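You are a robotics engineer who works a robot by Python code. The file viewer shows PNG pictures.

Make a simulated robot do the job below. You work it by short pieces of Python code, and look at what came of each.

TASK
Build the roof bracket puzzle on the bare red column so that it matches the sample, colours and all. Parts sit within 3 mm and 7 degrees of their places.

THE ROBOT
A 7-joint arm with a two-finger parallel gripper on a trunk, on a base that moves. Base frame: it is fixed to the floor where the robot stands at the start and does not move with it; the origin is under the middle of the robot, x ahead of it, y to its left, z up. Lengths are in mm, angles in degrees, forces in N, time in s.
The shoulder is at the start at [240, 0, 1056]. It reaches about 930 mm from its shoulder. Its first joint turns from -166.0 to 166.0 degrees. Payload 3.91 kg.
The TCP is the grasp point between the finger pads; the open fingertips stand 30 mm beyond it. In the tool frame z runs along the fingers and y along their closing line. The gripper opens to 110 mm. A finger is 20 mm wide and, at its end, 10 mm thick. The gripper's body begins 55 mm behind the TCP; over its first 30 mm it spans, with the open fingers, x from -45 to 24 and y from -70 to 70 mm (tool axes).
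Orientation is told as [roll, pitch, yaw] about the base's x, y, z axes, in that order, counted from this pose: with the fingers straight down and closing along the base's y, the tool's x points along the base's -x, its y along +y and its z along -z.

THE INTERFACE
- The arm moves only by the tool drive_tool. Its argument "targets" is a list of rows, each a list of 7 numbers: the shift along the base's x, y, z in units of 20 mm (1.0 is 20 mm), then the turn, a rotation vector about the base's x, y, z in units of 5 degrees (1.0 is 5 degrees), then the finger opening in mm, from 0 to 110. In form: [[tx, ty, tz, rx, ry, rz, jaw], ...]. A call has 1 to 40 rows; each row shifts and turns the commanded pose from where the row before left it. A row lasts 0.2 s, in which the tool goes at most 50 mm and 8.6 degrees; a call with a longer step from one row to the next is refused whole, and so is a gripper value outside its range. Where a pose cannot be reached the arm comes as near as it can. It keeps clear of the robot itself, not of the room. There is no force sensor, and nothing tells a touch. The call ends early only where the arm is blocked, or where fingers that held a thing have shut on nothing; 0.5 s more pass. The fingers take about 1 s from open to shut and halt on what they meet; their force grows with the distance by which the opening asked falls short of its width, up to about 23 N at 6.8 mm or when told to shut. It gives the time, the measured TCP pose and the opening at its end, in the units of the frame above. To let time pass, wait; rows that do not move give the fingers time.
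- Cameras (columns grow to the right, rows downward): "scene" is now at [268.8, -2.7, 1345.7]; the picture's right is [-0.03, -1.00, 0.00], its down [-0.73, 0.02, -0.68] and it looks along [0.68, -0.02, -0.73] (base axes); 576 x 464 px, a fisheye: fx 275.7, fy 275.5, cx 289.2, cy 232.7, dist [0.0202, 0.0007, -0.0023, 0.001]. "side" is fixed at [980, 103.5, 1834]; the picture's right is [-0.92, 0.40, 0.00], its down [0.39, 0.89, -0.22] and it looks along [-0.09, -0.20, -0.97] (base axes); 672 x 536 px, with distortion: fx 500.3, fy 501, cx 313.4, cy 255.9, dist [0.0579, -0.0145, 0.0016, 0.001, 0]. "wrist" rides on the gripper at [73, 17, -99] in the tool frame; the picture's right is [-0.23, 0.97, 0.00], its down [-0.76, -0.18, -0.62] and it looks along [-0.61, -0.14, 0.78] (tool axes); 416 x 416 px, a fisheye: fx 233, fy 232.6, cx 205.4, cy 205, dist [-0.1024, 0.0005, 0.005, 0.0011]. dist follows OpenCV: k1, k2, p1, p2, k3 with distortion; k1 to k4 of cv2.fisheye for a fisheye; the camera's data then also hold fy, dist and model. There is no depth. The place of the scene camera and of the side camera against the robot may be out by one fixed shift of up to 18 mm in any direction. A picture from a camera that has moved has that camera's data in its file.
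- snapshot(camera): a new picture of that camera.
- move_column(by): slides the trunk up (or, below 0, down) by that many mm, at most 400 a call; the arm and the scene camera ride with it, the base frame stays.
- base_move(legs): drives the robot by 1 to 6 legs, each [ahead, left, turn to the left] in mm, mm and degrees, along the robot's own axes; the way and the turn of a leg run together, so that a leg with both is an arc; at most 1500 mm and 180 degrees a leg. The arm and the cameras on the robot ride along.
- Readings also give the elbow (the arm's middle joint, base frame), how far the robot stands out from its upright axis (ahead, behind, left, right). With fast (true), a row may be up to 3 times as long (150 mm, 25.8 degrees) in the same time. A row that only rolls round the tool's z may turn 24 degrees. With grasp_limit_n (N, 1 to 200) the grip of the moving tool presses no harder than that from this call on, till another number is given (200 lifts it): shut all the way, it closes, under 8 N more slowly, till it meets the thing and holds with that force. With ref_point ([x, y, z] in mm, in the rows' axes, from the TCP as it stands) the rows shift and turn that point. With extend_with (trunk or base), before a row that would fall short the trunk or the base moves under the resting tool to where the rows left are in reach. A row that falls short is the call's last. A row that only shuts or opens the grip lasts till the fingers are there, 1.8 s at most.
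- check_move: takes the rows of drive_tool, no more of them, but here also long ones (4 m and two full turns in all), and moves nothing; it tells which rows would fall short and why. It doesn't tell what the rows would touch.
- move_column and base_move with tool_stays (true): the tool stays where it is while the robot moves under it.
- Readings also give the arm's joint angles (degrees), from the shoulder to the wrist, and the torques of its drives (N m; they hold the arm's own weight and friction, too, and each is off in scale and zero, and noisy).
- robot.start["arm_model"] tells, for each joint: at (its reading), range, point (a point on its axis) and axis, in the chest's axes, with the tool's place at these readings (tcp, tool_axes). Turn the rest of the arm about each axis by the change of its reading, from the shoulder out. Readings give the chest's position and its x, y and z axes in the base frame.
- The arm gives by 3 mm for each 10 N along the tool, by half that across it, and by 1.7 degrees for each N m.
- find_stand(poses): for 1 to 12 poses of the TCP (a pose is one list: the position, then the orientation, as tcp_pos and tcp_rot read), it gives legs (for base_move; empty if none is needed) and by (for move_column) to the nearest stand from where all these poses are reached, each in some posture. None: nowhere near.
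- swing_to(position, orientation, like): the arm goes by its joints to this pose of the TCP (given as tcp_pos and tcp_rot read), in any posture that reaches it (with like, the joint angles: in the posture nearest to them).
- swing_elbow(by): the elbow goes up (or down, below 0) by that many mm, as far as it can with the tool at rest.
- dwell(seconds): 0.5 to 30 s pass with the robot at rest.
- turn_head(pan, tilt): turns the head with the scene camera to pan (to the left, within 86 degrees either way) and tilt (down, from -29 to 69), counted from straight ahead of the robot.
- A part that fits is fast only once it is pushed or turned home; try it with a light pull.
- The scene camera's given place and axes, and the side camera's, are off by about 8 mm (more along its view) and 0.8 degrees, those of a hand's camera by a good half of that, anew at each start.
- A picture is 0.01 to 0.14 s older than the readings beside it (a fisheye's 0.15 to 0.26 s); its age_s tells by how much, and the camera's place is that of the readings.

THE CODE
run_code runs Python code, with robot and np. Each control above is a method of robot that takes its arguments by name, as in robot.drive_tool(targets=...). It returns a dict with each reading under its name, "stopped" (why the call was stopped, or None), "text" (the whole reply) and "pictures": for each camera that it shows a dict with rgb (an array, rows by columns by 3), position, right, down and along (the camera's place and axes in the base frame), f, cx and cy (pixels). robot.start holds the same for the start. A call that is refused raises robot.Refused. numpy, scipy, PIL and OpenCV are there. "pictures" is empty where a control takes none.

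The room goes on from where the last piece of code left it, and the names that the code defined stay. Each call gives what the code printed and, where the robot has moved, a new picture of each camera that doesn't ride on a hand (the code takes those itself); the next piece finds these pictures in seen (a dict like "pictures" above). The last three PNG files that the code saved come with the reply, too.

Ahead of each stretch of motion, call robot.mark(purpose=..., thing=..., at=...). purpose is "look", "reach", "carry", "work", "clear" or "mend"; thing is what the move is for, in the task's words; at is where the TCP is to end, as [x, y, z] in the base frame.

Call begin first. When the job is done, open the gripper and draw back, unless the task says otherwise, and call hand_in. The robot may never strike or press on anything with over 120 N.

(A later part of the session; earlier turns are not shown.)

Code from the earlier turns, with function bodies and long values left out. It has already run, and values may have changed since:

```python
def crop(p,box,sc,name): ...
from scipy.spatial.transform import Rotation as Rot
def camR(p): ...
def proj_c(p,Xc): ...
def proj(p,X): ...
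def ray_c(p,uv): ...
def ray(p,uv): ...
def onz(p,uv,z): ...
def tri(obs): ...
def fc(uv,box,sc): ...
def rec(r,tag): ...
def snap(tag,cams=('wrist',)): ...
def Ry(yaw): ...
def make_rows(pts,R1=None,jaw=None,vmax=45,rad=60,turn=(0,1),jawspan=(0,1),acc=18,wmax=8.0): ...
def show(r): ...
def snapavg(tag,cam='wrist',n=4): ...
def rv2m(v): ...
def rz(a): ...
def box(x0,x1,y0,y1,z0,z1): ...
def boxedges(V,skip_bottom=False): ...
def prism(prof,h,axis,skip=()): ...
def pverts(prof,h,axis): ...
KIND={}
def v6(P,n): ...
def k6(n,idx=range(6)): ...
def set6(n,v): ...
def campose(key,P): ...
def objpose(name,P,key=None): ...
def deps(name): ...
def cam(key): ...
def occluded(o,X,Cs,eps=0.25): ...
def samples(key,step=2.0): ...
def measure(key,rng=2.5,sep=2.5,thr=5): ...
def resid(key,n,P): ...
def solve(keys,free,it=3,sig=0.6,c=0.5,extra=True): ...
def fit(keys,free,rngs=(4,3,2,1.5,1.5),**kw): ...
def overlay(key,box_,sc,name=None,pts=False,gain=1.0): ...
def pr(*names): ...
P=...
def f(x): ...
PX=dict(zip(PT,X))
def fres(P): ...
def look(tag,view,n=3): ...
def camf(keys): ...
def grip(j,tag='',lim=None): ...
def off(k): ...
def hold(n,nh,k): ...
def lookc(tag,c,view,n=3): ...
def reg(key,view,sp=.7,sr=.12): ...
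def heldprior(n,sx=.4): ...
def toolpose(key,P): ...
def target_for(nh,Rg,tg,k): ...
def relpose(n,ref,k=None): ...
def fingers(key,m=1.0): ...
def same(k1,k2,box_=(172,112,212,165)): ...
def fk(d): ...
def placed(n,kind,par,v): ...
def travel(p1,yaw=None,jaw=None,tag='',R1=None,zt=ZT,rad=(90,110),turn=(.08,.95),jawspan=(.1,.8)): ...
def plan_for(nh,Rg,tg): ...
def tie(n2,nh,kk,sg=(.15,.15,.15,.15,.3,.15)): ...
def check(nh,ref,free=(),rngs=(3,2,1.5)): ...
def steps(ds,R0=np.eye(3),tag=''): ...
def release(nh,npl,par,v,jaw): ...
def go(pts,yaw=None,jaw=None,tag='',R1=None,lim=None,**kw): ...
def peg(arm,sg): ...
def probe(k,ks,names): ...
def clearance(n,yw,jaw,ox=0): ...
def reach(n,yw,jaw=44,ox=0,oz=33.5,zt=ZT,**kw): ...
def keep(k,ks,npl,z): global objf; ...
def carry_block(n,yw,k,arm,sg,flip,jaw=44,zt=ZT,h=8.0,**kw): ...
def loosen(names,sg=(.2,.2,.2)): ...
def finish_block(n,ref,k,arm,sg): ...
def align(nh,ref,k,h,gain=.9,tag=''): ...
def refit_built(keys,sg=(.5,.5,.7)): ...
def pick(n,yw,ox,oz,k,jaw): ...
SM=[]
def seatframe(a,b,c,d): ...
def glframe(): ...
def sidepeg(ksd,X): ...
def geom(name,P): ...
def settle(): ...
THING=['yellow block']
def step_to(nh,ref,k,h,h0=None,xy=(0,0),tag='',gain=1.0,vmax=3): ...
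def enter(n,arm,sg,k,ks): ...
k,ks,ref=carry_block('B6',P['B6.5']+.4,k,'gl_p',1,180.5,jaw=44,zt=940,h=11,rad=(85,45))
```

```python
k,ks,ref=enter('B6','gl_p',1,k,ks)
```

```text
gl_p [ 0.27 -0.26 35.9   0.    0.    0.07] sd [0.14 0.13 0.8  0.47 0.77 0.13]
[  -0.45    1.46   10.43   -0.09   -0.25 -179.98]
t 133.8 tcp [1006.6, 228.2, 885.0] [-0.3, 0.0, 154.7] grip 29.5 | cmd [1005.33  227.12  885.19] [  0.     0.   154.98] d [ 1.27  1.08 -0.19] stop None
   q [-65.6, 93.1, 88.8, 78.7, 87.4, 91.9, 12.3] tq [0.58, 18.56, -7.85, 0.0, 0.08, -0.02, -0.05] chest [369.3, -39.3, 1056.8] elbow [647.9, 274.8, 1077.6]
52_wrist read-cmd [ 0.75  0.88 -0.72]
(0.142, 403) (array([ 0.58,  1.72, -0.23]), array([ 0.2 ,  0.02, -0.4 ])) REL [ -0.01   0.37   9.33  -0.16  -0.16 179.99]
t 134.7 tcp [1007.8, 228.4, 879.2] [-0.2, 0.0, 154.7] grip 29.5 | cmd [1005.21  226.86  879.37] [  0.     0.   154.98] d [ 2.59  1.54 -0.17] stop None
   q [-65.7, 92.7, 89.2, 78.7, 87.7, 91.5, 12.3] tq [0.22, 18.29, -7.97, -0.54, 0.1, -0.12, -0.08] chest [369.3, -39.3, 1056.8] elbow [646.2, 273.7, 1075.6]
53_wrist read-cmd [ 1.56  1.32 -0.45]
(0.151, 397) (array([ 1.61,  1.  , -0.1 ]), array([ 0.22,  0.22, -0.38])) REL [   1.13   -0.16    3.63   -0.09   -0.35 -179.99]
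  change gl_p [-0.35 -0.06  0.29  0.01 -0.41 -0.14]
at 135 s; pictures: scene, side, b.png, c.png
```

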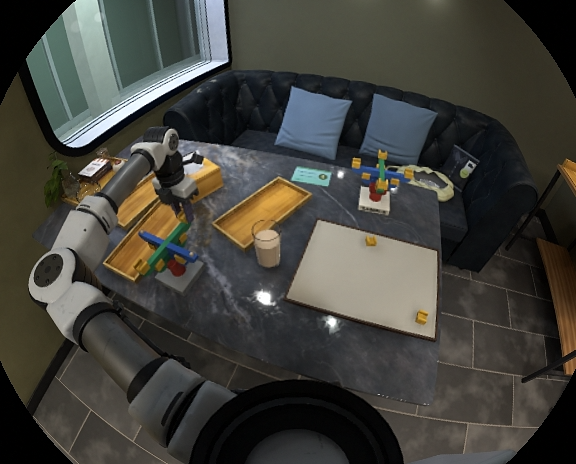

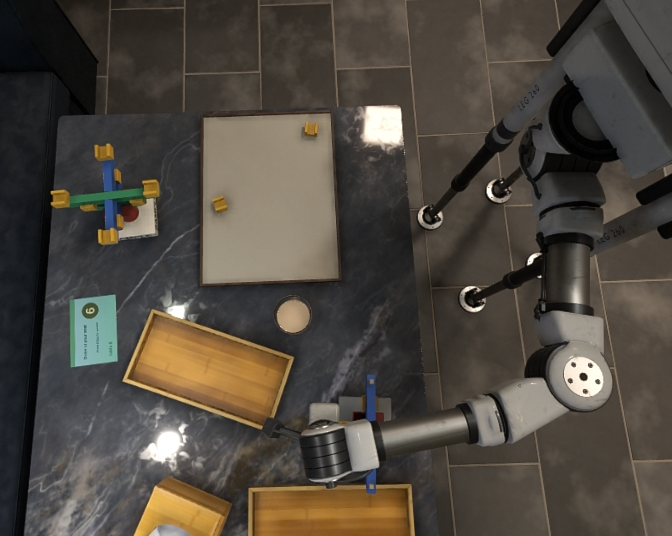

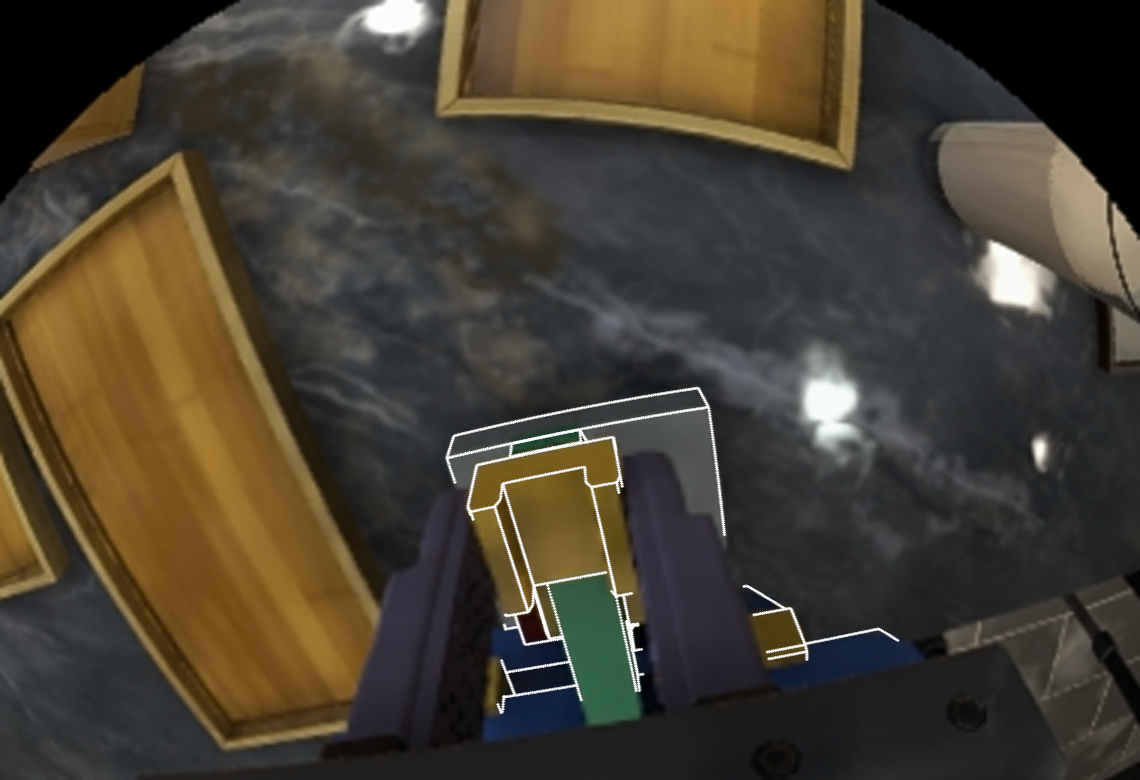

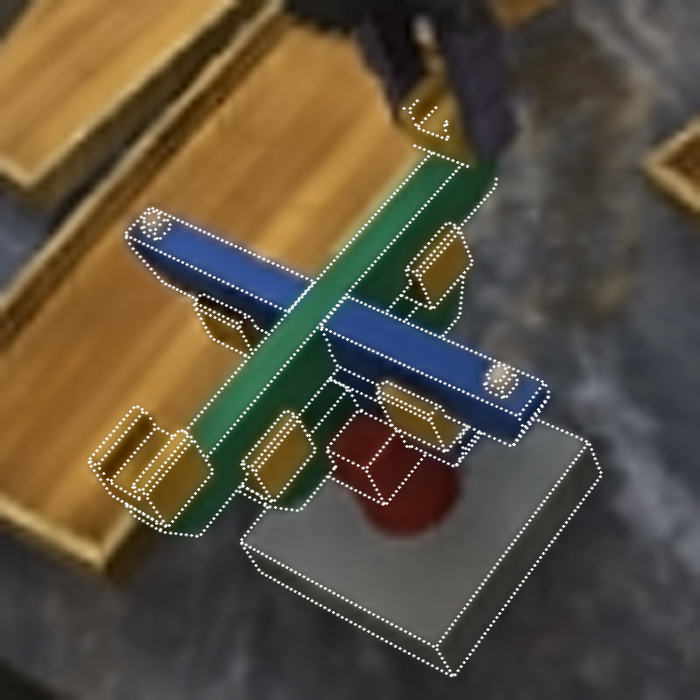

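```python
k,ks=finish_block('B6',ref,k,'gl_p',1)
k=reach('B1',P['B1.5']+.4,jaw=42,zt=940,rad=(38,110),turn=(.1,.92))
rim=onz(cam(k),[(200,100)],707)
yw=P['B1.5']; t=objpose('B1',P)[1]; c0=np.array([697.74,-418.54]); d=np.array([954.29,-518.84])-c0; d/=np.linalg.norm(d); nrm=np.array([-d[1],d[0]])
print([(round(((t+rz(yw)@[x,y,0])[:2]-c0)@nrm,1),round(((t+rz(yw)@[x,y,0])[:2]-c0)@d,1)) for x in(-10,10) for y in(-31,31)])
```

```text
t 135.2 tcp [1006.6, 228.4, 877.0] [-0.2, 0.0, 154.7] grip 29.5 | cmd [1004.73  227.18  876.74] [  0.     0.   154.98] d [1.87 1.22 0.26] stop None
   q [-65.9, 92.5, 89.3, 79.0, 87.8, 91.3, 12.2] tq [0.3, 18.83, -7.65, -0.59, 0.01, 0.05, -0.01] chest [369.2, -39.3, 1056.8] elbow [645.7, 275.1, 1073.9]
t 136.0 tcp [1006.7, 230.3, 876.8] [-0.2, 0.0, 154.7] grip 44.8 | cmd [1004.73  227.18  876.74] [  0.     0.   154.98] d [1.97 3.12 0.06] stop None
   q [-65.9, 92.5, 89.3, 78.9, 87.8, 91.3, 12.3] tq [0.39, 19.13, -7.93, -0.87, 0.03, 0.06, -0.09] chest [369.2, -39.3, 1056.8] elbow [645.7, 275.1, 1073.9]
54_wrist read-cmd [0.61 2.56 0.17]
(0.158, 423)
(array([ 0.28,  2.09, -0.59]), array([ 0.12, -0.01, -0.35]))
B6_p [89.09 -0.11 23.86  0.1  -0.01  0.01] sd [0.36 0.22 0.47 0.26 0.41 0.37]
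(0.148, 420)
B6_p [89.05 -0.04 23.85  0.43 -0.04 -0.04] sd [0.38 0.24 0.53 0.47 0.67 0.4 ]
clear [('B2', 236.6)]
20 every row is in reach min z near glass 940.0
t 140.4 tcp [758.8, -391.5, 770.8] [-0.4, -0.1, 60.8] grip 41.6 | cmd [ 758.2  -392.78  769.95] [ 0.    0.   60.94] d [0.6  1.28 0.85] stop None
   q [-4.9, 88.5, 101.2, 111.8, 96.1, 80.2, 11.6] tq [-0.52, 14.2, -8.04, 0.35, 0.07, -0.12, -0.16] chest [368.9, -39.8, 1055.7] elbow [832.4, -42.7, 1039.0]
B1a_wrist read-cmd [-0.36  1.31  0.08]
(0.154, 75) (array([0.21, 1.49, 1.04]), array([-0.12, -0.43, -0.15])) change [-0.11 -0.03  0.    0.    0.    0.06]
[(np.float64(31.7), np.float64(76.1)), (np.float64(40.4), np.float64(14.7)), (np.float64(51.5), np.float64(78.9)), (np.float64(60.2), np.float64(17.5))]
at 140 s; pictures: scene, side, c.png, a.png
```

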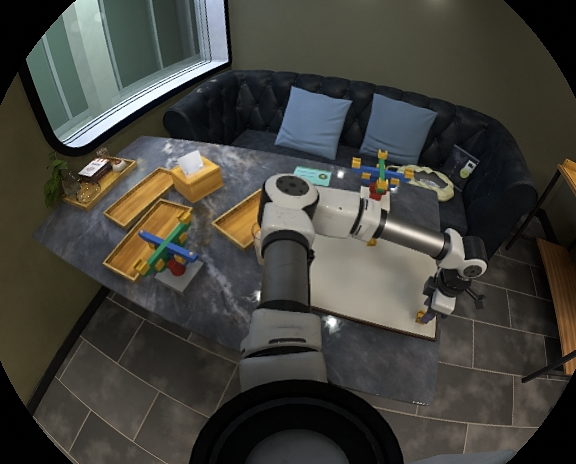

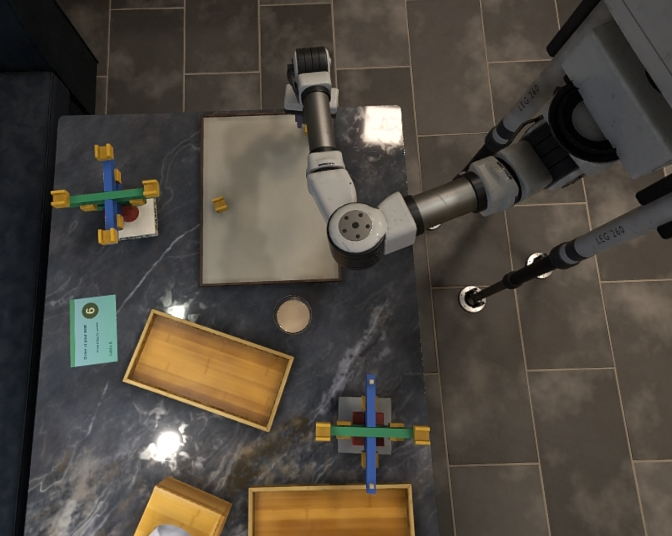

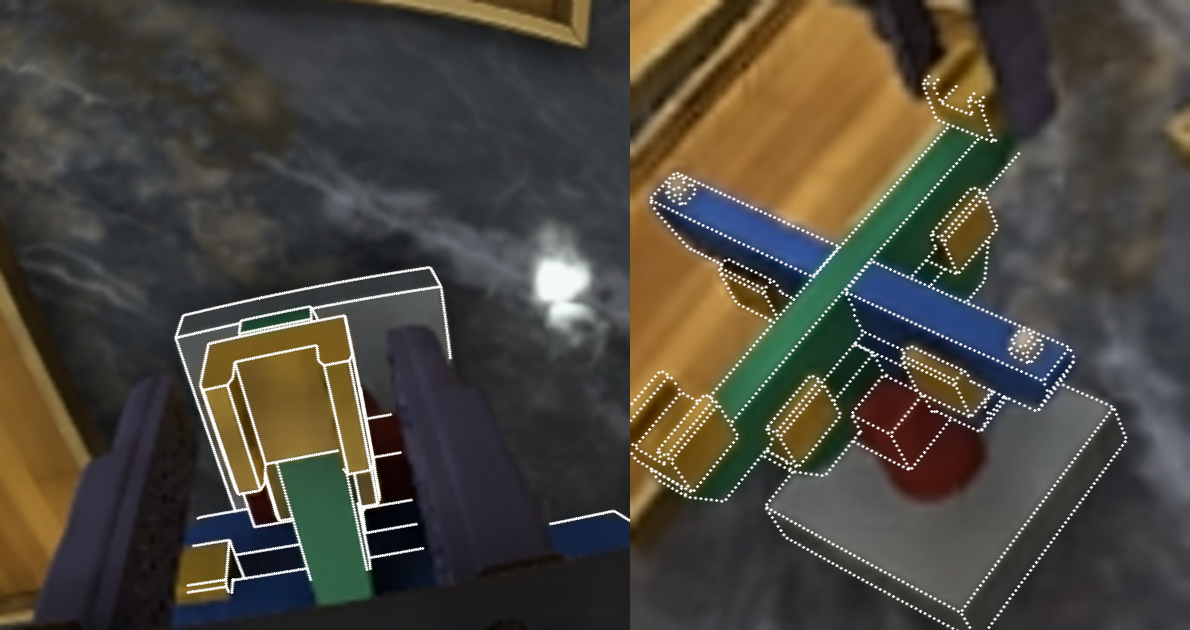

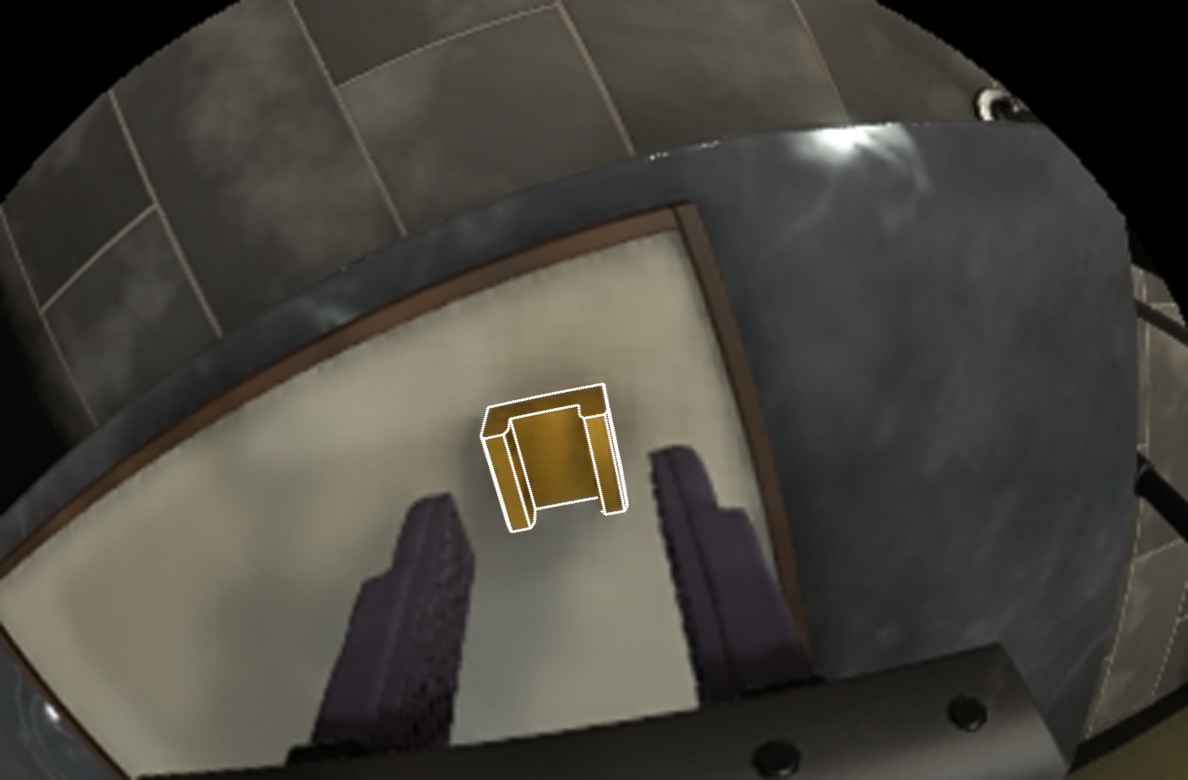

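```python
def carry_block(n,yw,k,arm,sg,flip,jaw=44,zt=940,h=11,**kw):
    k,r=pick(n,yw,0,33.5,k,jaw)
    overlay(k,(150,110,280,240),5,'a.png')
    assert 28<r['grip_width']<31
    ref=peg(arm,sg); Rp=ref[0]@rz(flip); p1=ref[1]-Rp@v6(P,n+'_h')[:3]
    R1=Ry(Rot.from_matrix(Rp).as_euler('xyz',degrees=True)[2])
    robot.mark(purpose='carry',thing=THING[0],at=[float(v) for v in p1])
    travel(p1+[-.3,-1.3,h],R1=R1,tag=n+'_carry',zt=zt,**kw)
    k,ks=check(n+'_h',ref,free=k6(n+'_h'),rngs=(4,3,2,1.5)); pr(n+'_h')
    overlay(k,(20,0,400,260),3,'b.png',pts=True); return k,ks,ref
k,ks,ref=carry_block('B1',P['B1.5']+.2,k,'bl_p',1,.3,jaw=42,rad=(100,45))
refit_built([k,ks],(.3,.3,.3)); print(relpose('B1_h',peg('bl_p',1),k))
```

```text
t 141.5 tcp [759.5, -392.5, 738.1] [-0.3, -0.2, 60.9] grip 41.6 | cmd [ 757.88 -394.31  738.91] [ 0.    0.   60.81] d [ 1.62  1.81 -0.81] stop None
   q [-4.5, 85.5, 103.8, 110.2, 99.6, 78.7, 11.9] tq [0.62, 14.27, -7.81, 0.55, 0.04, -0.07, -0.08] chest [368.9, -39.7, 1055.8] elbow [827.9, -43.2, 1019.0]
t 142.7 tcp [759.4, -392.5, 738.5] [-0.4, -0.2, 60.7] grip 29.4 | cmd [ 757.88 -394.31  738.91] [ 0.    0.   60.81] d [ 1.52  1.81 -0.41] stop None
   q [-4.5, 85.5, 103.8, 110.3, 99.5, 78.7, 12.2] tq [-0.07, 14.56, -8.19, 1.09, 0.05, -0.03, 0.01] chest [368.8, -39.7, 1055.8] elbow [827.9, -43.2, 1019.0]
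B1g_wrist read-cmd [0.93 2.06 0.01]
(0.183, 81)
moved [ 0.49 -0.51  0.    0.    0.   -0.1 ] (array([ 0.78,  2.02, -0.2 ]), array([-0.07, -0.44, -0.2 ]))
B1_h [ -0.33  -0.04 -32.26   0.     0.    -0.11] sd [0 0 0 0 0 0]
23 every row is in reach min z near glass 940.0
t 147.8 tcp [964.1, 349.8, 886.3] [-0.3, 0.2, 65.0] grip 29.4 | cmd [962.67 347.43 885.67] [ 0.    0.   65.13] d [1.43 2.37 0.63] stop None
   q [-72.7, 90.9, 85.8, 69.6, 90.5, 94.2, 118.2] tq [0.72, 19.57, -7.71, -0.25, 0.0, 0.01, -0.04] chest [368.8, -39.9, 1055.6] elbow [609.1, 292.6, 1062.2]
55_wrist read-cmd [ 1.49  1.56 -0.11]
(0.183, 765) (array([ 1.58,  1.81, -0.74]), array([-0.2 , -0.1 , -0.33])) REL [ 0.96 -1.12 10.36 -0.17  0.17  0.03]
B1_h [ -0.3   -0.12 -32.16   0.01   0.03   0.06] sd [0.17 0.09 0.31 0.1  0.38 0.25]
(0.142, 749)
   gs_p [ 0.27 -0.25  0.    0.15] in column frame [ 0.27 -0.25  0.    0.15]
   bs_p [ 0.01 -0.25 -0.06 90.23] in column frame [ 0.01 -0.25 -0.06 90.23]
   B7_p [-49.66   0.2   24.48  -0.1 ] in column frame [  0.01 -49.91  24.42  90.13]
   B3_p [49.74 -0.3  24.02  0.06] in column frame [ 0.1  49.49 23.96 90.29]
   B0_p [-49.99  -0.19  24.02  -0.24] in column frame [-49.72  -0.58  24.01  -0.09]
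   B5_p [50.06 -0.05 24.   -0.41] in column frame [50.32 -0.18 24.01 -0.26]
   bl_p [ 0.29 -0.39 35.9  90.14] in column frame [ 0.29 -0.39 35.9  90.14]
   gl_p [ 0.3  -0.3  35.9   0.23] in column frame [ 0.3  -0.3  35.9   0.23]
   B4_p [-90.06   0.21  23.92   0.25] in column frame [-89.76  -0.45  59.82   0.48]
   B6_p [89.54 -0.05 23.97  0.02] in column frame [89.85  0.   59.87  0.24]
[ 0.98 -0.75 10.9  -0.13  0.2   0.3 ]
at 148 s; pictures: scene, side, a.png, b.png
```

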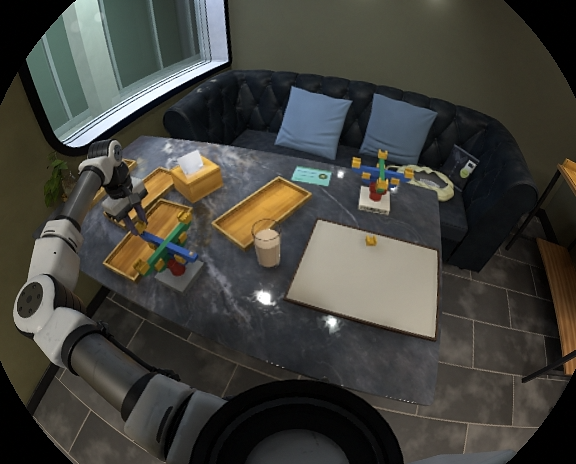

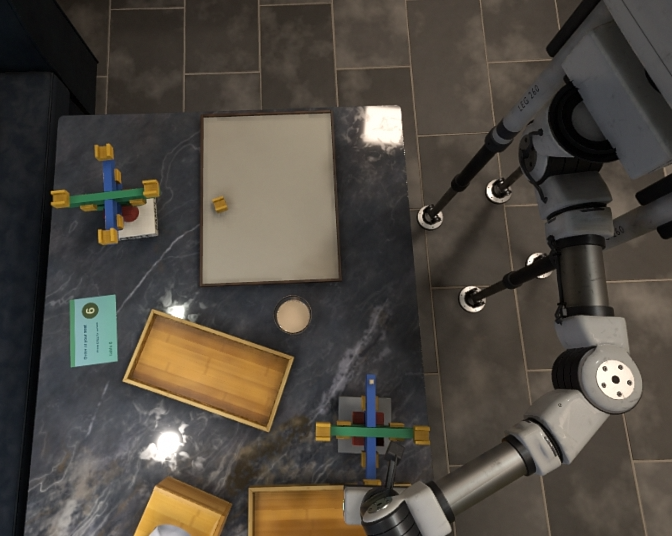

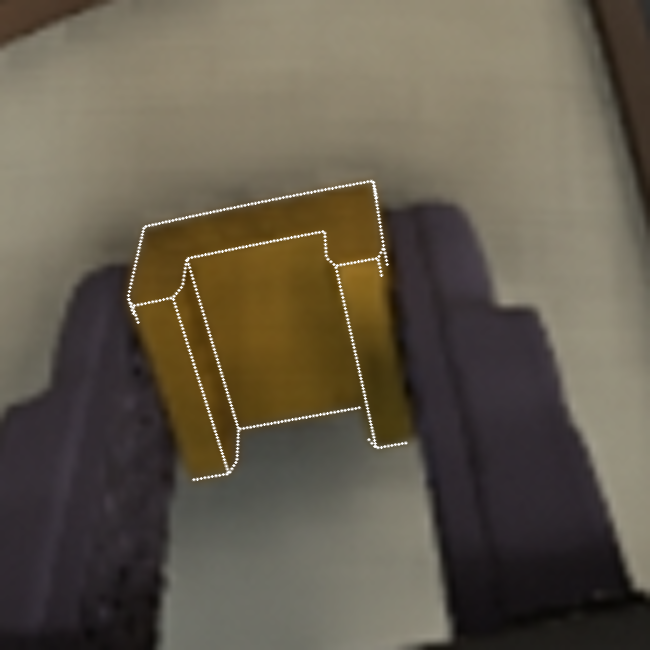

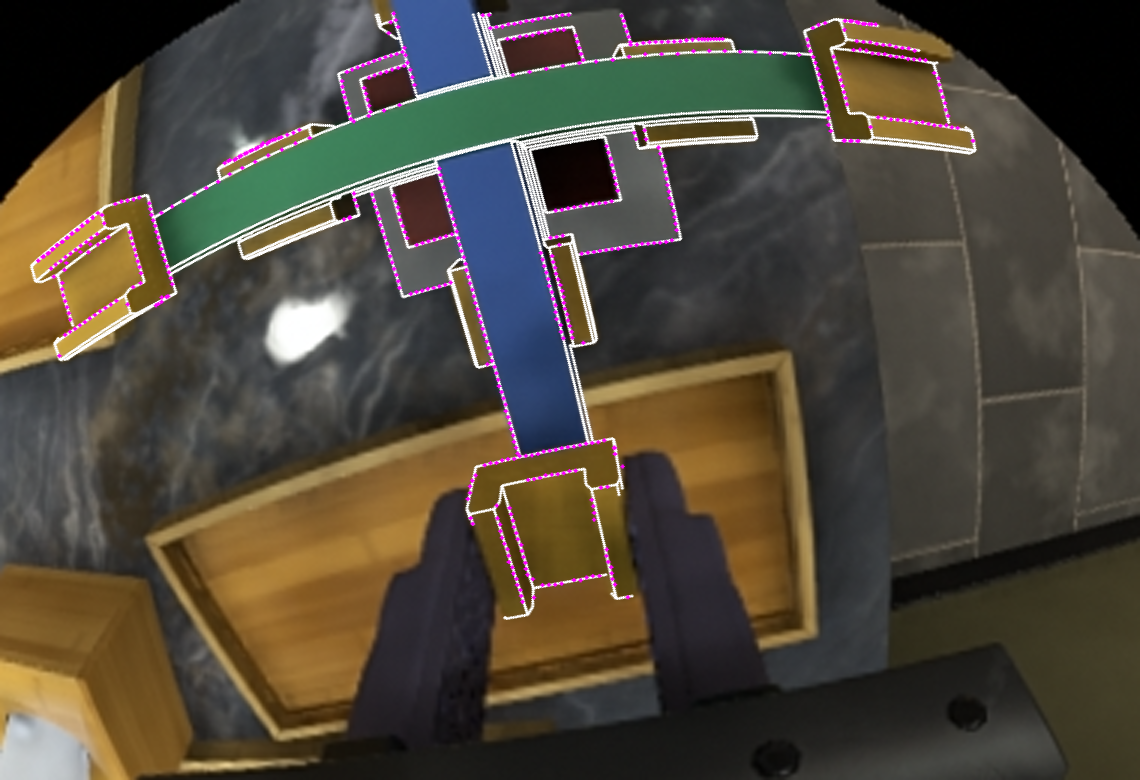

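```python
k,ks,ref=enter('B1','bl_p',1,k,ks)
t=objpose('B2',P)[1]; print('B2',v6(P,'B2'))
for n in SM:
    if KIND[n]=='blk' and n[2]=='l': print(n,rz(P['B2.5']).T@(objpose(n,P)[1]-t))
```

```text
bl_p [ 0.28 -0.39 35.9   0.    0.   90.13] sd [0.09 0.15 0.35 0.21 0.31 0.08]
[ 0.97 -0.74 10.9  -0.13  0.2   0.31]
t 148.8 tcp [963.4, 350.6, 878.9] [-0.3, 0.2, 65.0] grip 29.4 | cmd [961.86 347.   878.27] [ 0.    0.   65.13] d [1.54 3.6  0.63] stop None
   q [-73.1, 90.4, 86.1, 70.2, 90.8, 93.6, 118.0] tq [0.23, 19.53, -7.64, -0.04, 0.14, -0.06, -0.03] chest [368.8, -39.9, 1055.6] elbow [607.0, 293.5, 1060.3]
56_wrist read-cmd [1.07 2.65 0.02]
(0.149, 767) (array([ 1.75,  2.17, -0.33]), array([-0.19, -0.12, -0.14])) REL [ 0.64 -0.41  3.36 -0.18  0.15  0.35]
  change bl_p [ 0.1  -0.05 -0.45  0.02 -0.14  0.  ]
B2 [1026.56 -304.8   706.44    0.      0.     -2.97]
Sblb0 [ 177.97 -137.75  137.9 ]
Sblb2 [219.98  37.28 137.9 ]
Sglb0 [111.46 -29.23 137.9 ]
Sglb2 [286.49 -71.24 137.9 ]
at 149 s; pictures: scene, side, b.png, c.png
```

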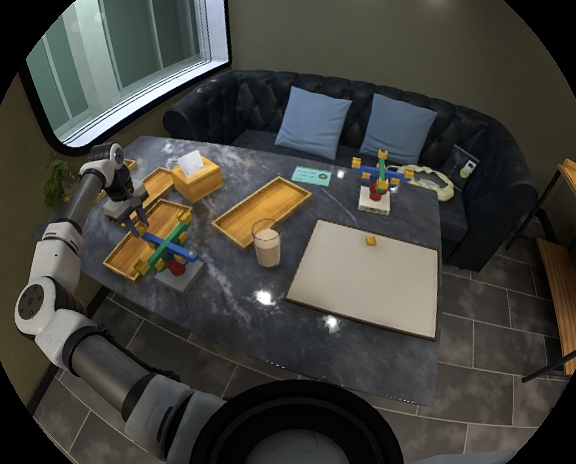

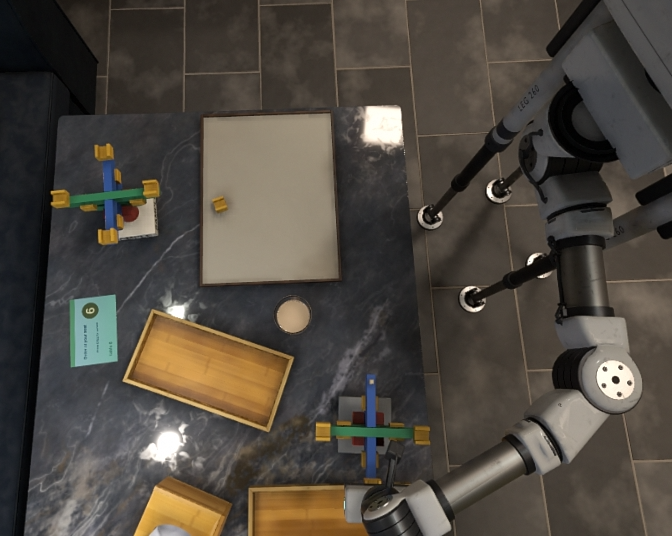

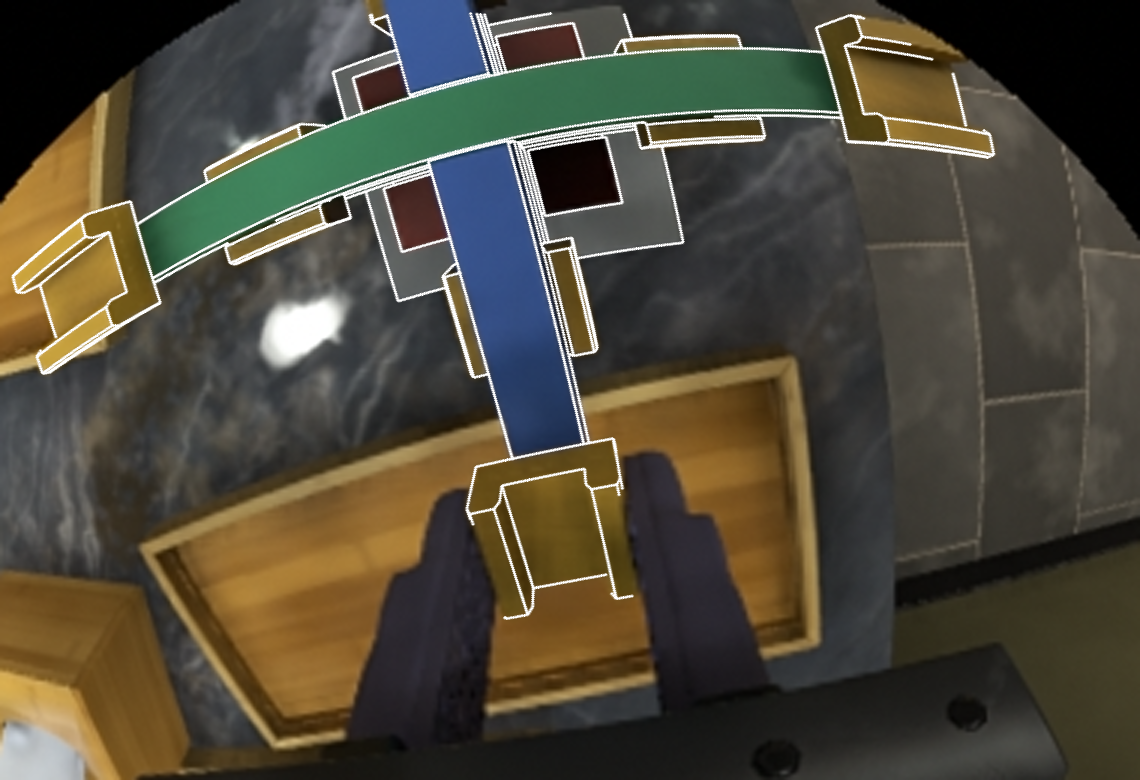

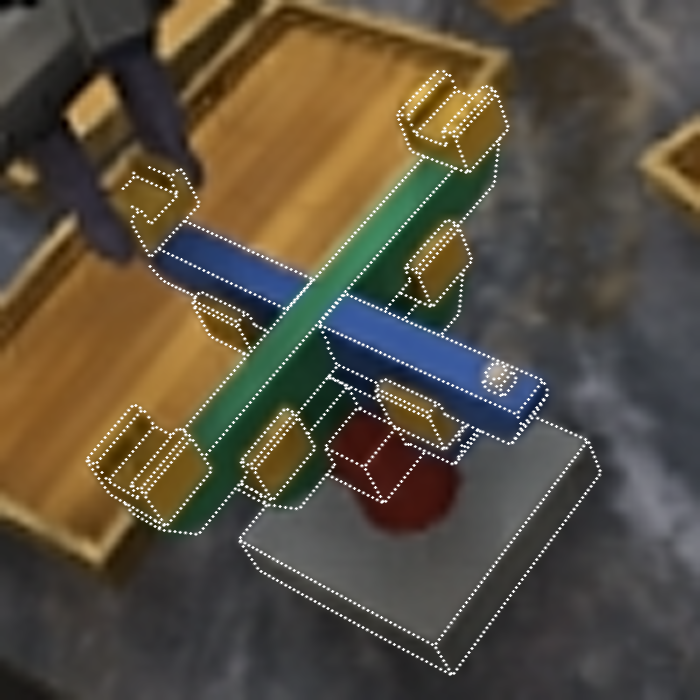

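```python
k,ks=finish_block('B1',ref,k,'bl_p',1)
refit_built([k,ks],(.2,.2,.3))
k=reach('B2',P['B2.5']+.3,jaw=42,zt=940,rad=(38,100),turn=(.1,.8))
yw=P['B2.5']; t=objpose('B2',P)[1]
print([round(((t+rz(yw)@[x,y,0])[:2]-c0)@d,1) for x in(-10,10) for y in(-31,31)],'far rim at',(PX['t3'][:2]-c0)@d)
```

```text
t 149.3 tcp [963.5, 349.4, 877.2] [-0.3, 0.2, 65.0] grip 29.4 | cmd [961.53 346.8  875.91] [ 0.    0.   65.13] d [1.97 2.6  1.29] stop None
   q [-73.2, 90.3, 86.2, 70.4, 90.9, 93.5, 117.9] tq [0.6, 19.72, -7.75, 0.03, -0.11, -0.02, -0.03] chest [368.9, -39.9, 1055.6] elbow [600.7, 296.9, 1060.3]
t 150.1 tcp [963.5, 349.3, 877.1] [-0.3, 0.2, 65.0] grip 44.7 | cmd [961.53 346.8  875.91] [ 0.    0.   65.13] d [1.97 2.5  1.19] stop None
   q [-73.2, 90.2, 86.2, 70.4, 90.9, 93.5, 117.9] tq [0.39, 20.31, -7.57, -0.34, -0.03, 0.05, -0.03] chest [368.8, -39.9, 1055.6] elbow [600.7, 296.9, 1060.3]
57_wrist read-cmd [1.63 1.64 0.72]
(0.154, 798)
(array([ 1.5 ,  1.68, -1.03]), array([-0.27, -0.03, -0.18]))
B1_p [89.35 -0.03 24.29 -0.02 -0.17  0.71] sd [0.24 0.14 0.48 0.26 0.37 0.37]
(0.156, 799)
B1_p [89.27 -0.01 24.57 -0.07 -0.44  0.71] sd [0.27 0.2  0.55 0.52 0.53 0.38]
(0.143, 774)
   gs_p [ 0.25 -0.28  0.    0.14] in column frame [ 0.25 -0.28  0.    0.14]
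   bs_p [ 0.01 -0.22 -0.06 90.27] in column frame [ 0.01 -0.22 -0.06 90.27]
   B7_p [-49.65   0.2   24.48  -0.1 ] in column frame [  0.04 -49.87  24.42  90.17]
   B3_p [49.76 -0.3  24.02  0.1 ] in column frame [ 0.08 49.55 23.96 90.37]
   B0_p [-49.98  -0.2   24.02  -0.17] in column frame [-49.74  -0.61  24.01  -0.03]
   B5_p [50.03 -0.09 24.   -0.42] in column frame [50.27 -0.25 24.01 -0.28]
   bl_p [ 0.31 -0.37 35.9  90.13] in column frame [ 0.31 -0.37 35.9  90.13]
   gl_p [ 0.31 -0.42 35.9   0.23] in column frame [ 0.31 -0.42 35.9   0.23]
   B4_p [-90.25   0.18  23.92   0.31] in column frame [-89.94  -0.6   59.82   0.54]
   B6_p [89.74 -0.1  23.97 -0.01] in column frame [90.05 -0.16 59.87  0.22]
   B1_p [89.44 -0.07 24.07  0.68] in column frame [ 0.18 89.07 59.97 90.81]
clear []
20 every row is in reach min z near glass 940.0
t 154.5 tcp [1028.8, -302.5, 769.5] [-0.2, 0.0, -2.7] grip 41.6 | cmd [1026.56 -304.8   769.94] [ 0.    0.   -2.67] d [ 2.24  2.3  -0.44] stop None
   q [-10.9, 83.7, 94.2, 71.9, 94.6, 83.9, 121.3] tq [-0.05, 19.29, -7.67, 0.24, 0.11, -0.04, -0.08] chest [368.2, -38.6, 1056.2] elbow [826.3, -8.5, 1016.7]
B2a_wrist read-cmd [ 1.88  1.47 -0.79]
(0.155, 75) (array([ 1.76,  0.55, -0.16]), array([-0.23, -0.03, -0.01])) change [ 0.02  0.17  0.    0.    0.   -0.05]
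[np.float64(265.0), np.float64(245.5), np.float64(284.0), np.float64(264.5)] far rim at 312.53734299212636
at 155 s; pictures: scene, side, c.png, a.png
```

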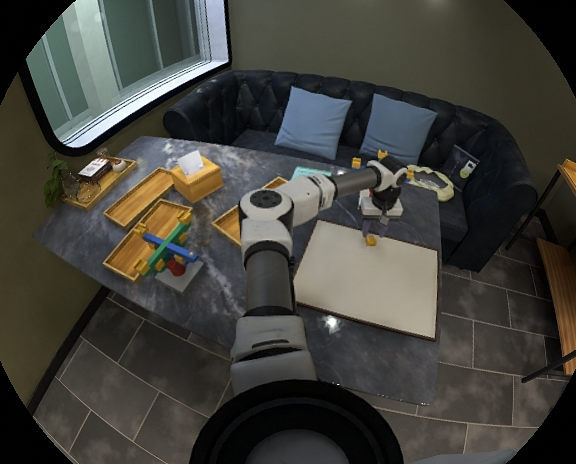

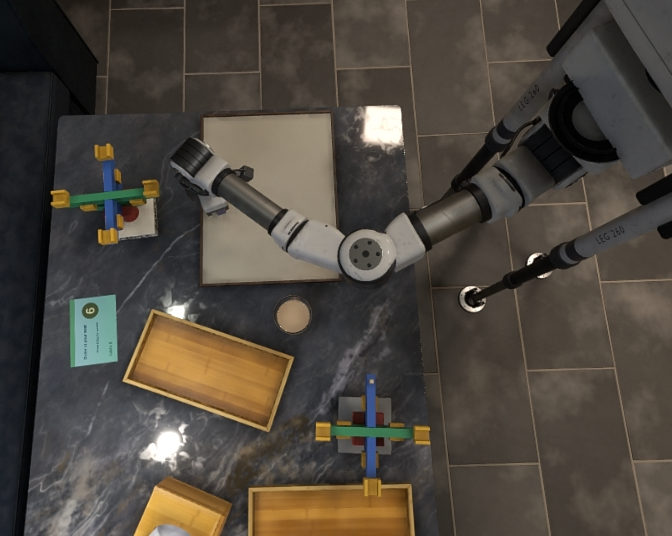

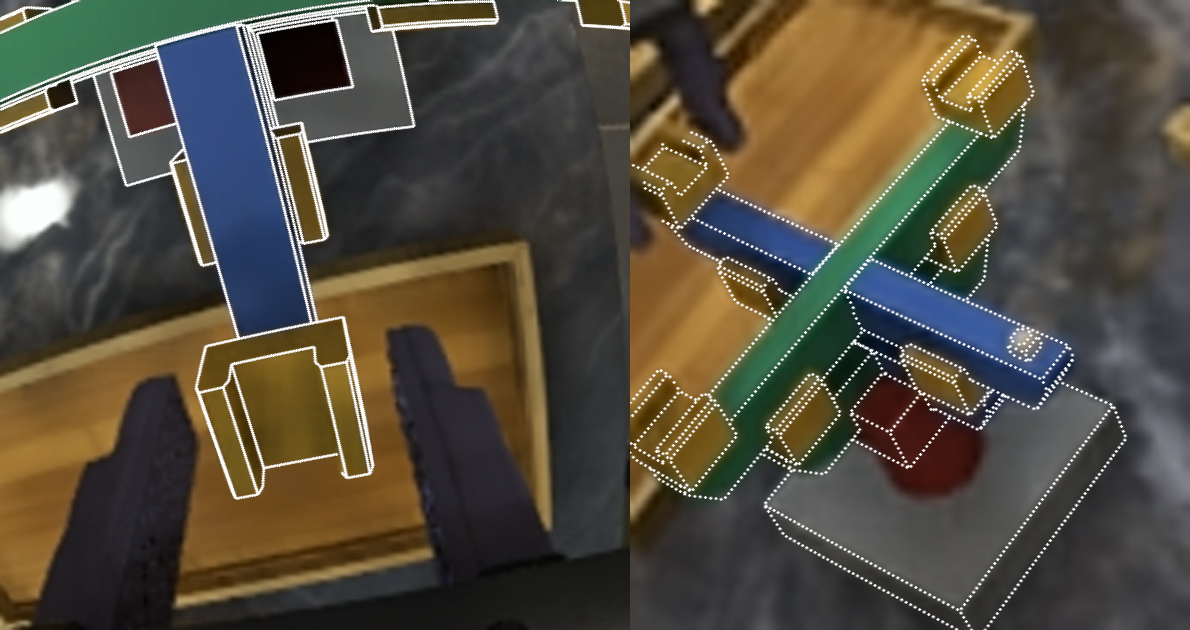

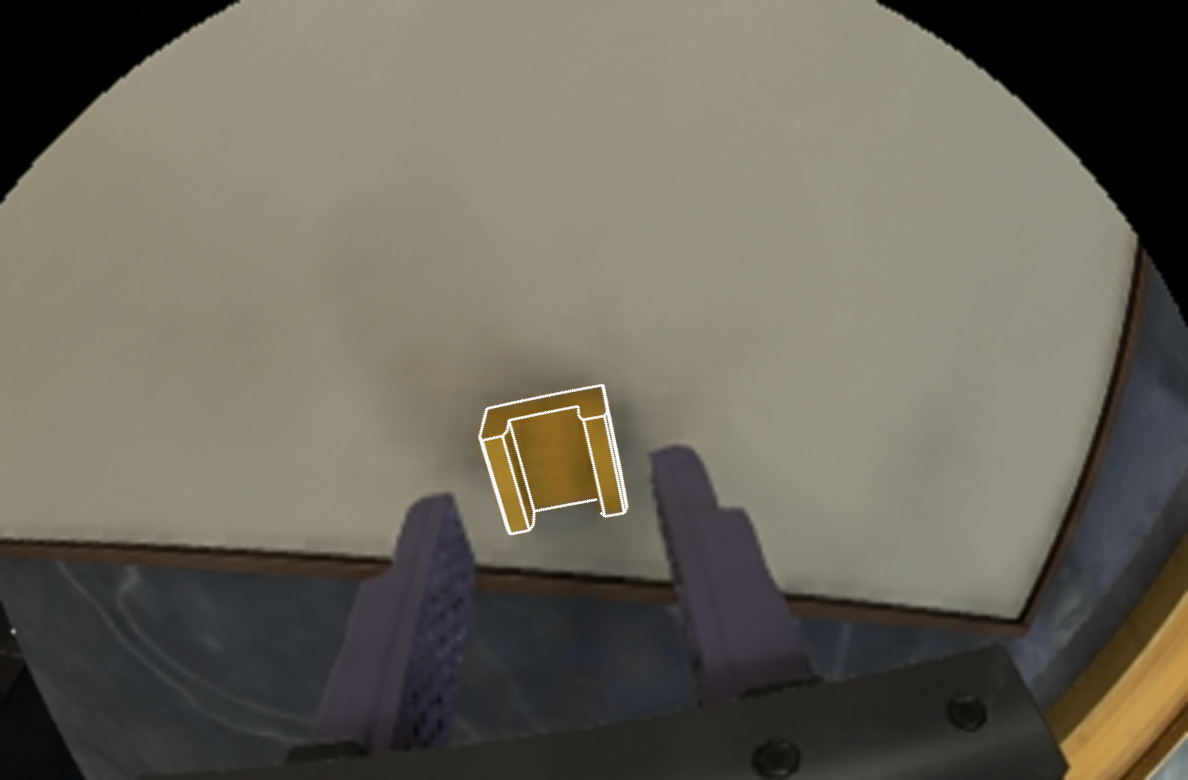

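```python
k,ks,ref=carry_block('B2',P['B2.5']+.1,k,'bl_p',-1,.2,jaw=42,rad=(90,45),turn=(.17,.93))
```

```text
t 155.6 tcp [1027.5, -304.2, 739.6] [-0.1, 0.0, -3.2] grip 41.6 | cmd [1024.82 -305.18  740.1 ] [ 0.    0.   -2.93] d [ 2.68  0.98 -0.5 ] stop None
   q [-10.5, 81.6, 95.9, 70.9, 96.0, 81.6, 122.1] tq [0.24, 19.43, -7.32, 0.12, 0.0, -0.05, -0.03] chest [368.2, -38.6, 1056.2] elbow [827.0, -8.4, 1001.1]
t 156.4 tcp [1027.5, -304.2, 739.6] [-0.1, 0.0, -3.2] grip 29.8 | cmd [1024.82 -305.18  740.1 ] [ 0.    0.   -2.93] d [ 2.68  0.98 -0.5 ] stop None
   q [-10.5, 81.6, 95.9, 70.9, 96.0, 81.6, 122.0] tq [0.53, 19.49, -7.59, 0.19, 0.01, 0.01, -0.03] chest [368.1, -38.6, 1056.2] elbow [827.0, -8.4, 1001.1]
B2g_wrist read-cmd [ 1.55  1.11 -0.37]
(0.168, 72)
moved [-0.05  0.39  0.    0.    0.   -0.19] (array([ 1.56,  1.03, -0.42]), array([-0.15, -0.01, -0.27]))
B2_h [  0.16   0.   -33.24   0.     0.    -0.02] sd [0 0 0 0 0 0]
18 every row is in reach min z near glass 940.0
t 160.4 tcp [888.5, 186.5, 887.2] [-0.2, -0.2, 64.8] grip 29.8 | cmd [885.82 184.25 886.65] [ 0.    0.   64.91] d [2.68 2.25 0.55] stop None
   q [-82.5, 92.4, 86.4, 108.7, 86.8, 92.6, 89.0] tq [0.24, 14.5, -8.03, -0.36, 0.03, -0.06, -0.05] chest [368.1, -38.6, 1056.1] elbow [549.5, 312.5, 1074.0]
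58_wrist read-cmd [2.53 2.21 0.43]
(0.157, 305) (array([ 2.5 ,  2.56, -0.03]), array([ 0.14, -0.17, -0.04])) REL [ 2.2  -1.51 10.99 -0.09 -0.23  0.06]
B2_h [  0.16  -0.   -33.22   0.01  -0.03  -0.1 ] sd [0.18 0.09 0.3  0.1  0.4  0.25]
at 160 s; pictures: scene, side, a.png, b.png
```

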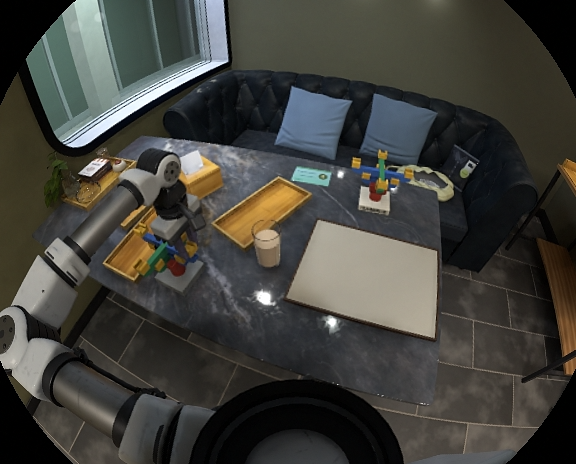

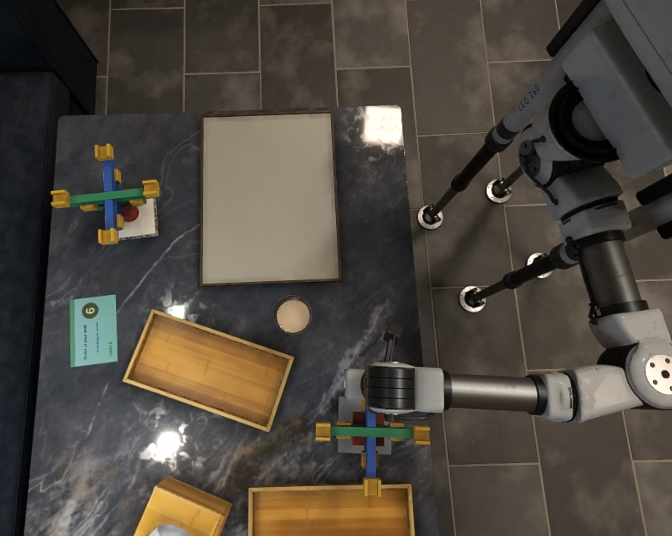

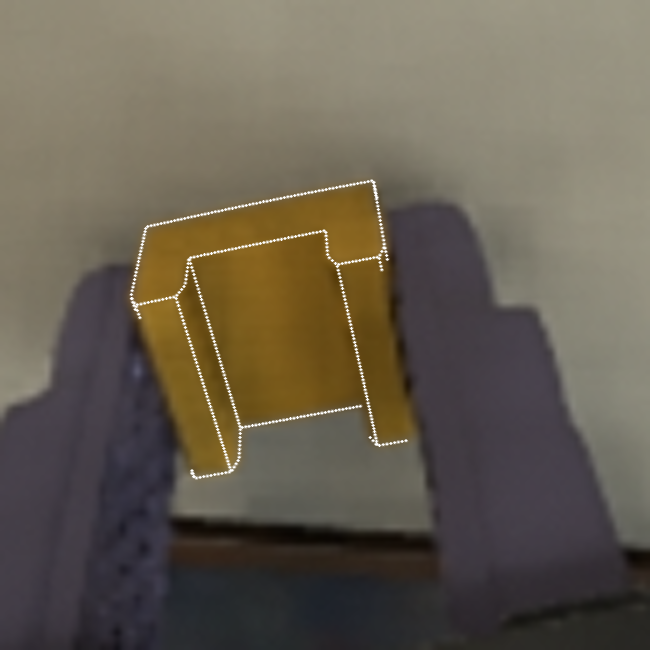

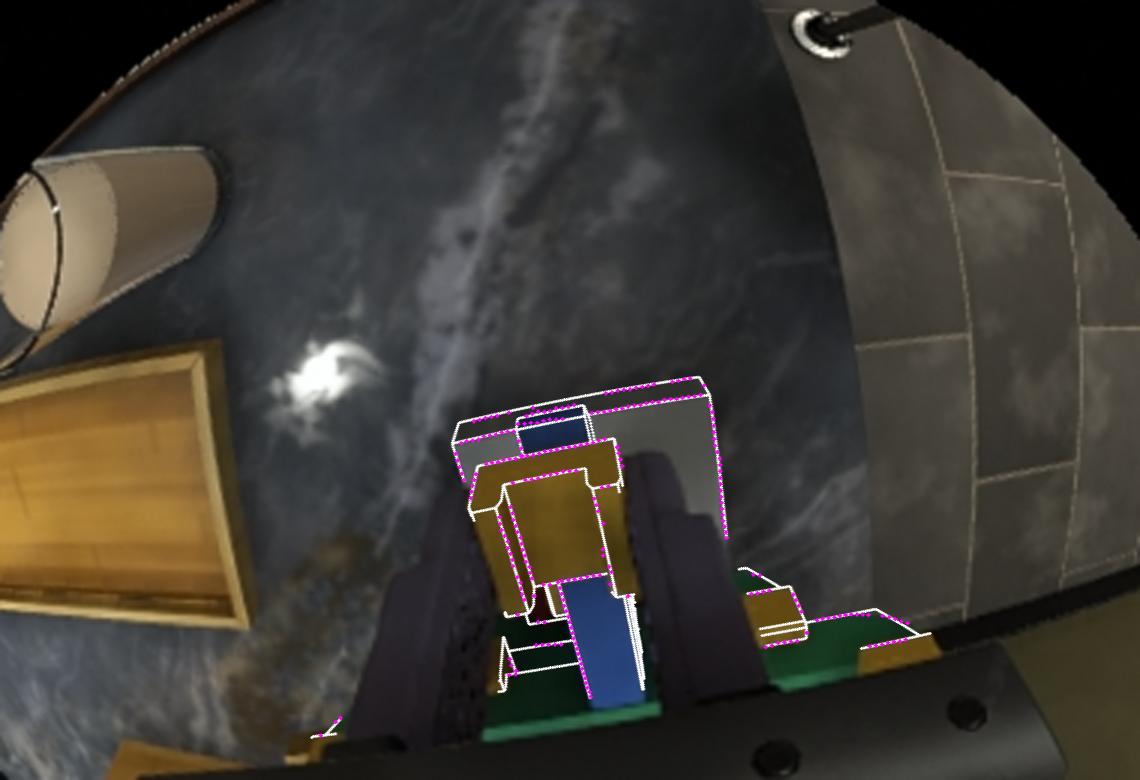

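```python
k,ks,ref=enter('B2','bl_p',-1,k,ks)
```

```text
bl_p [ 0.26 -0.44 35.9   0.    0.   90.13] sd [0.13 0.14 0.85 0.46 0.9  0.13]
[ 2.25 -1.5  10.97 -0.09 -0.23  0.03]
t 160.9 tcp [886.4, 186.0, 885.5] [-0.2, -0.2, 64.8] grip 29.8 | cmd [883.97 183.13 884.69] [ 0.    0.   64.91] d [2.43 2.87 0.81] stop None
   q [-82.8, 92.3, 86.6, 109.2, 87.0, 92.4, 88.8] tq [0.08, 14.07, -8.51, -0.47, 0.1, -0.06, -0.05] chest [368.1, -38.6, 1056.1] elbow [548.0, 314.5, 1071.6]
59_wrist read-cmd [2.01 2.83 0.11]
(0.141, 284) (array([3.05, 2.82, 0.33]), array([ 0.15, -0.24, -0.15])) REL [ 0.97 -0.79  9.39 -0.15 -0.27 -0.05]
t 161.8 tcp [884.4, 185.5, 879.4] [-0.2, -0.2, 64.8] grip 29.8 | cmd [883.12 182.73 878.8 ] [ 0.    0.   64.91] d [1.28 2.77 0.6 ] stop None
   q [-82.9, 91.9, 87.2, 109.6, 87.6, 91.9, 88.6] tq [0.04, 14.89, -8.08, -0.39, -0.08, -0.03, -0.09] chest [368.2, -38.6, 1056.1] elbow [548.2, 313.2, 1069.4]
60_wrist read-cmd [1.63 2.75 0.35]
(0.141, 267) (array([2.11, 2.41, 0.76]), array([ 0.19, -0.2 , -0.12])) REL [-0.53  0.51  3.93 -0.09 -0.28 -0.02]
  change bl_p [-0.15 -0.18 -0.4  -0.05 -0.87 -0.01]
at 162 s; pictures: scene, side, b.png, c.png
```

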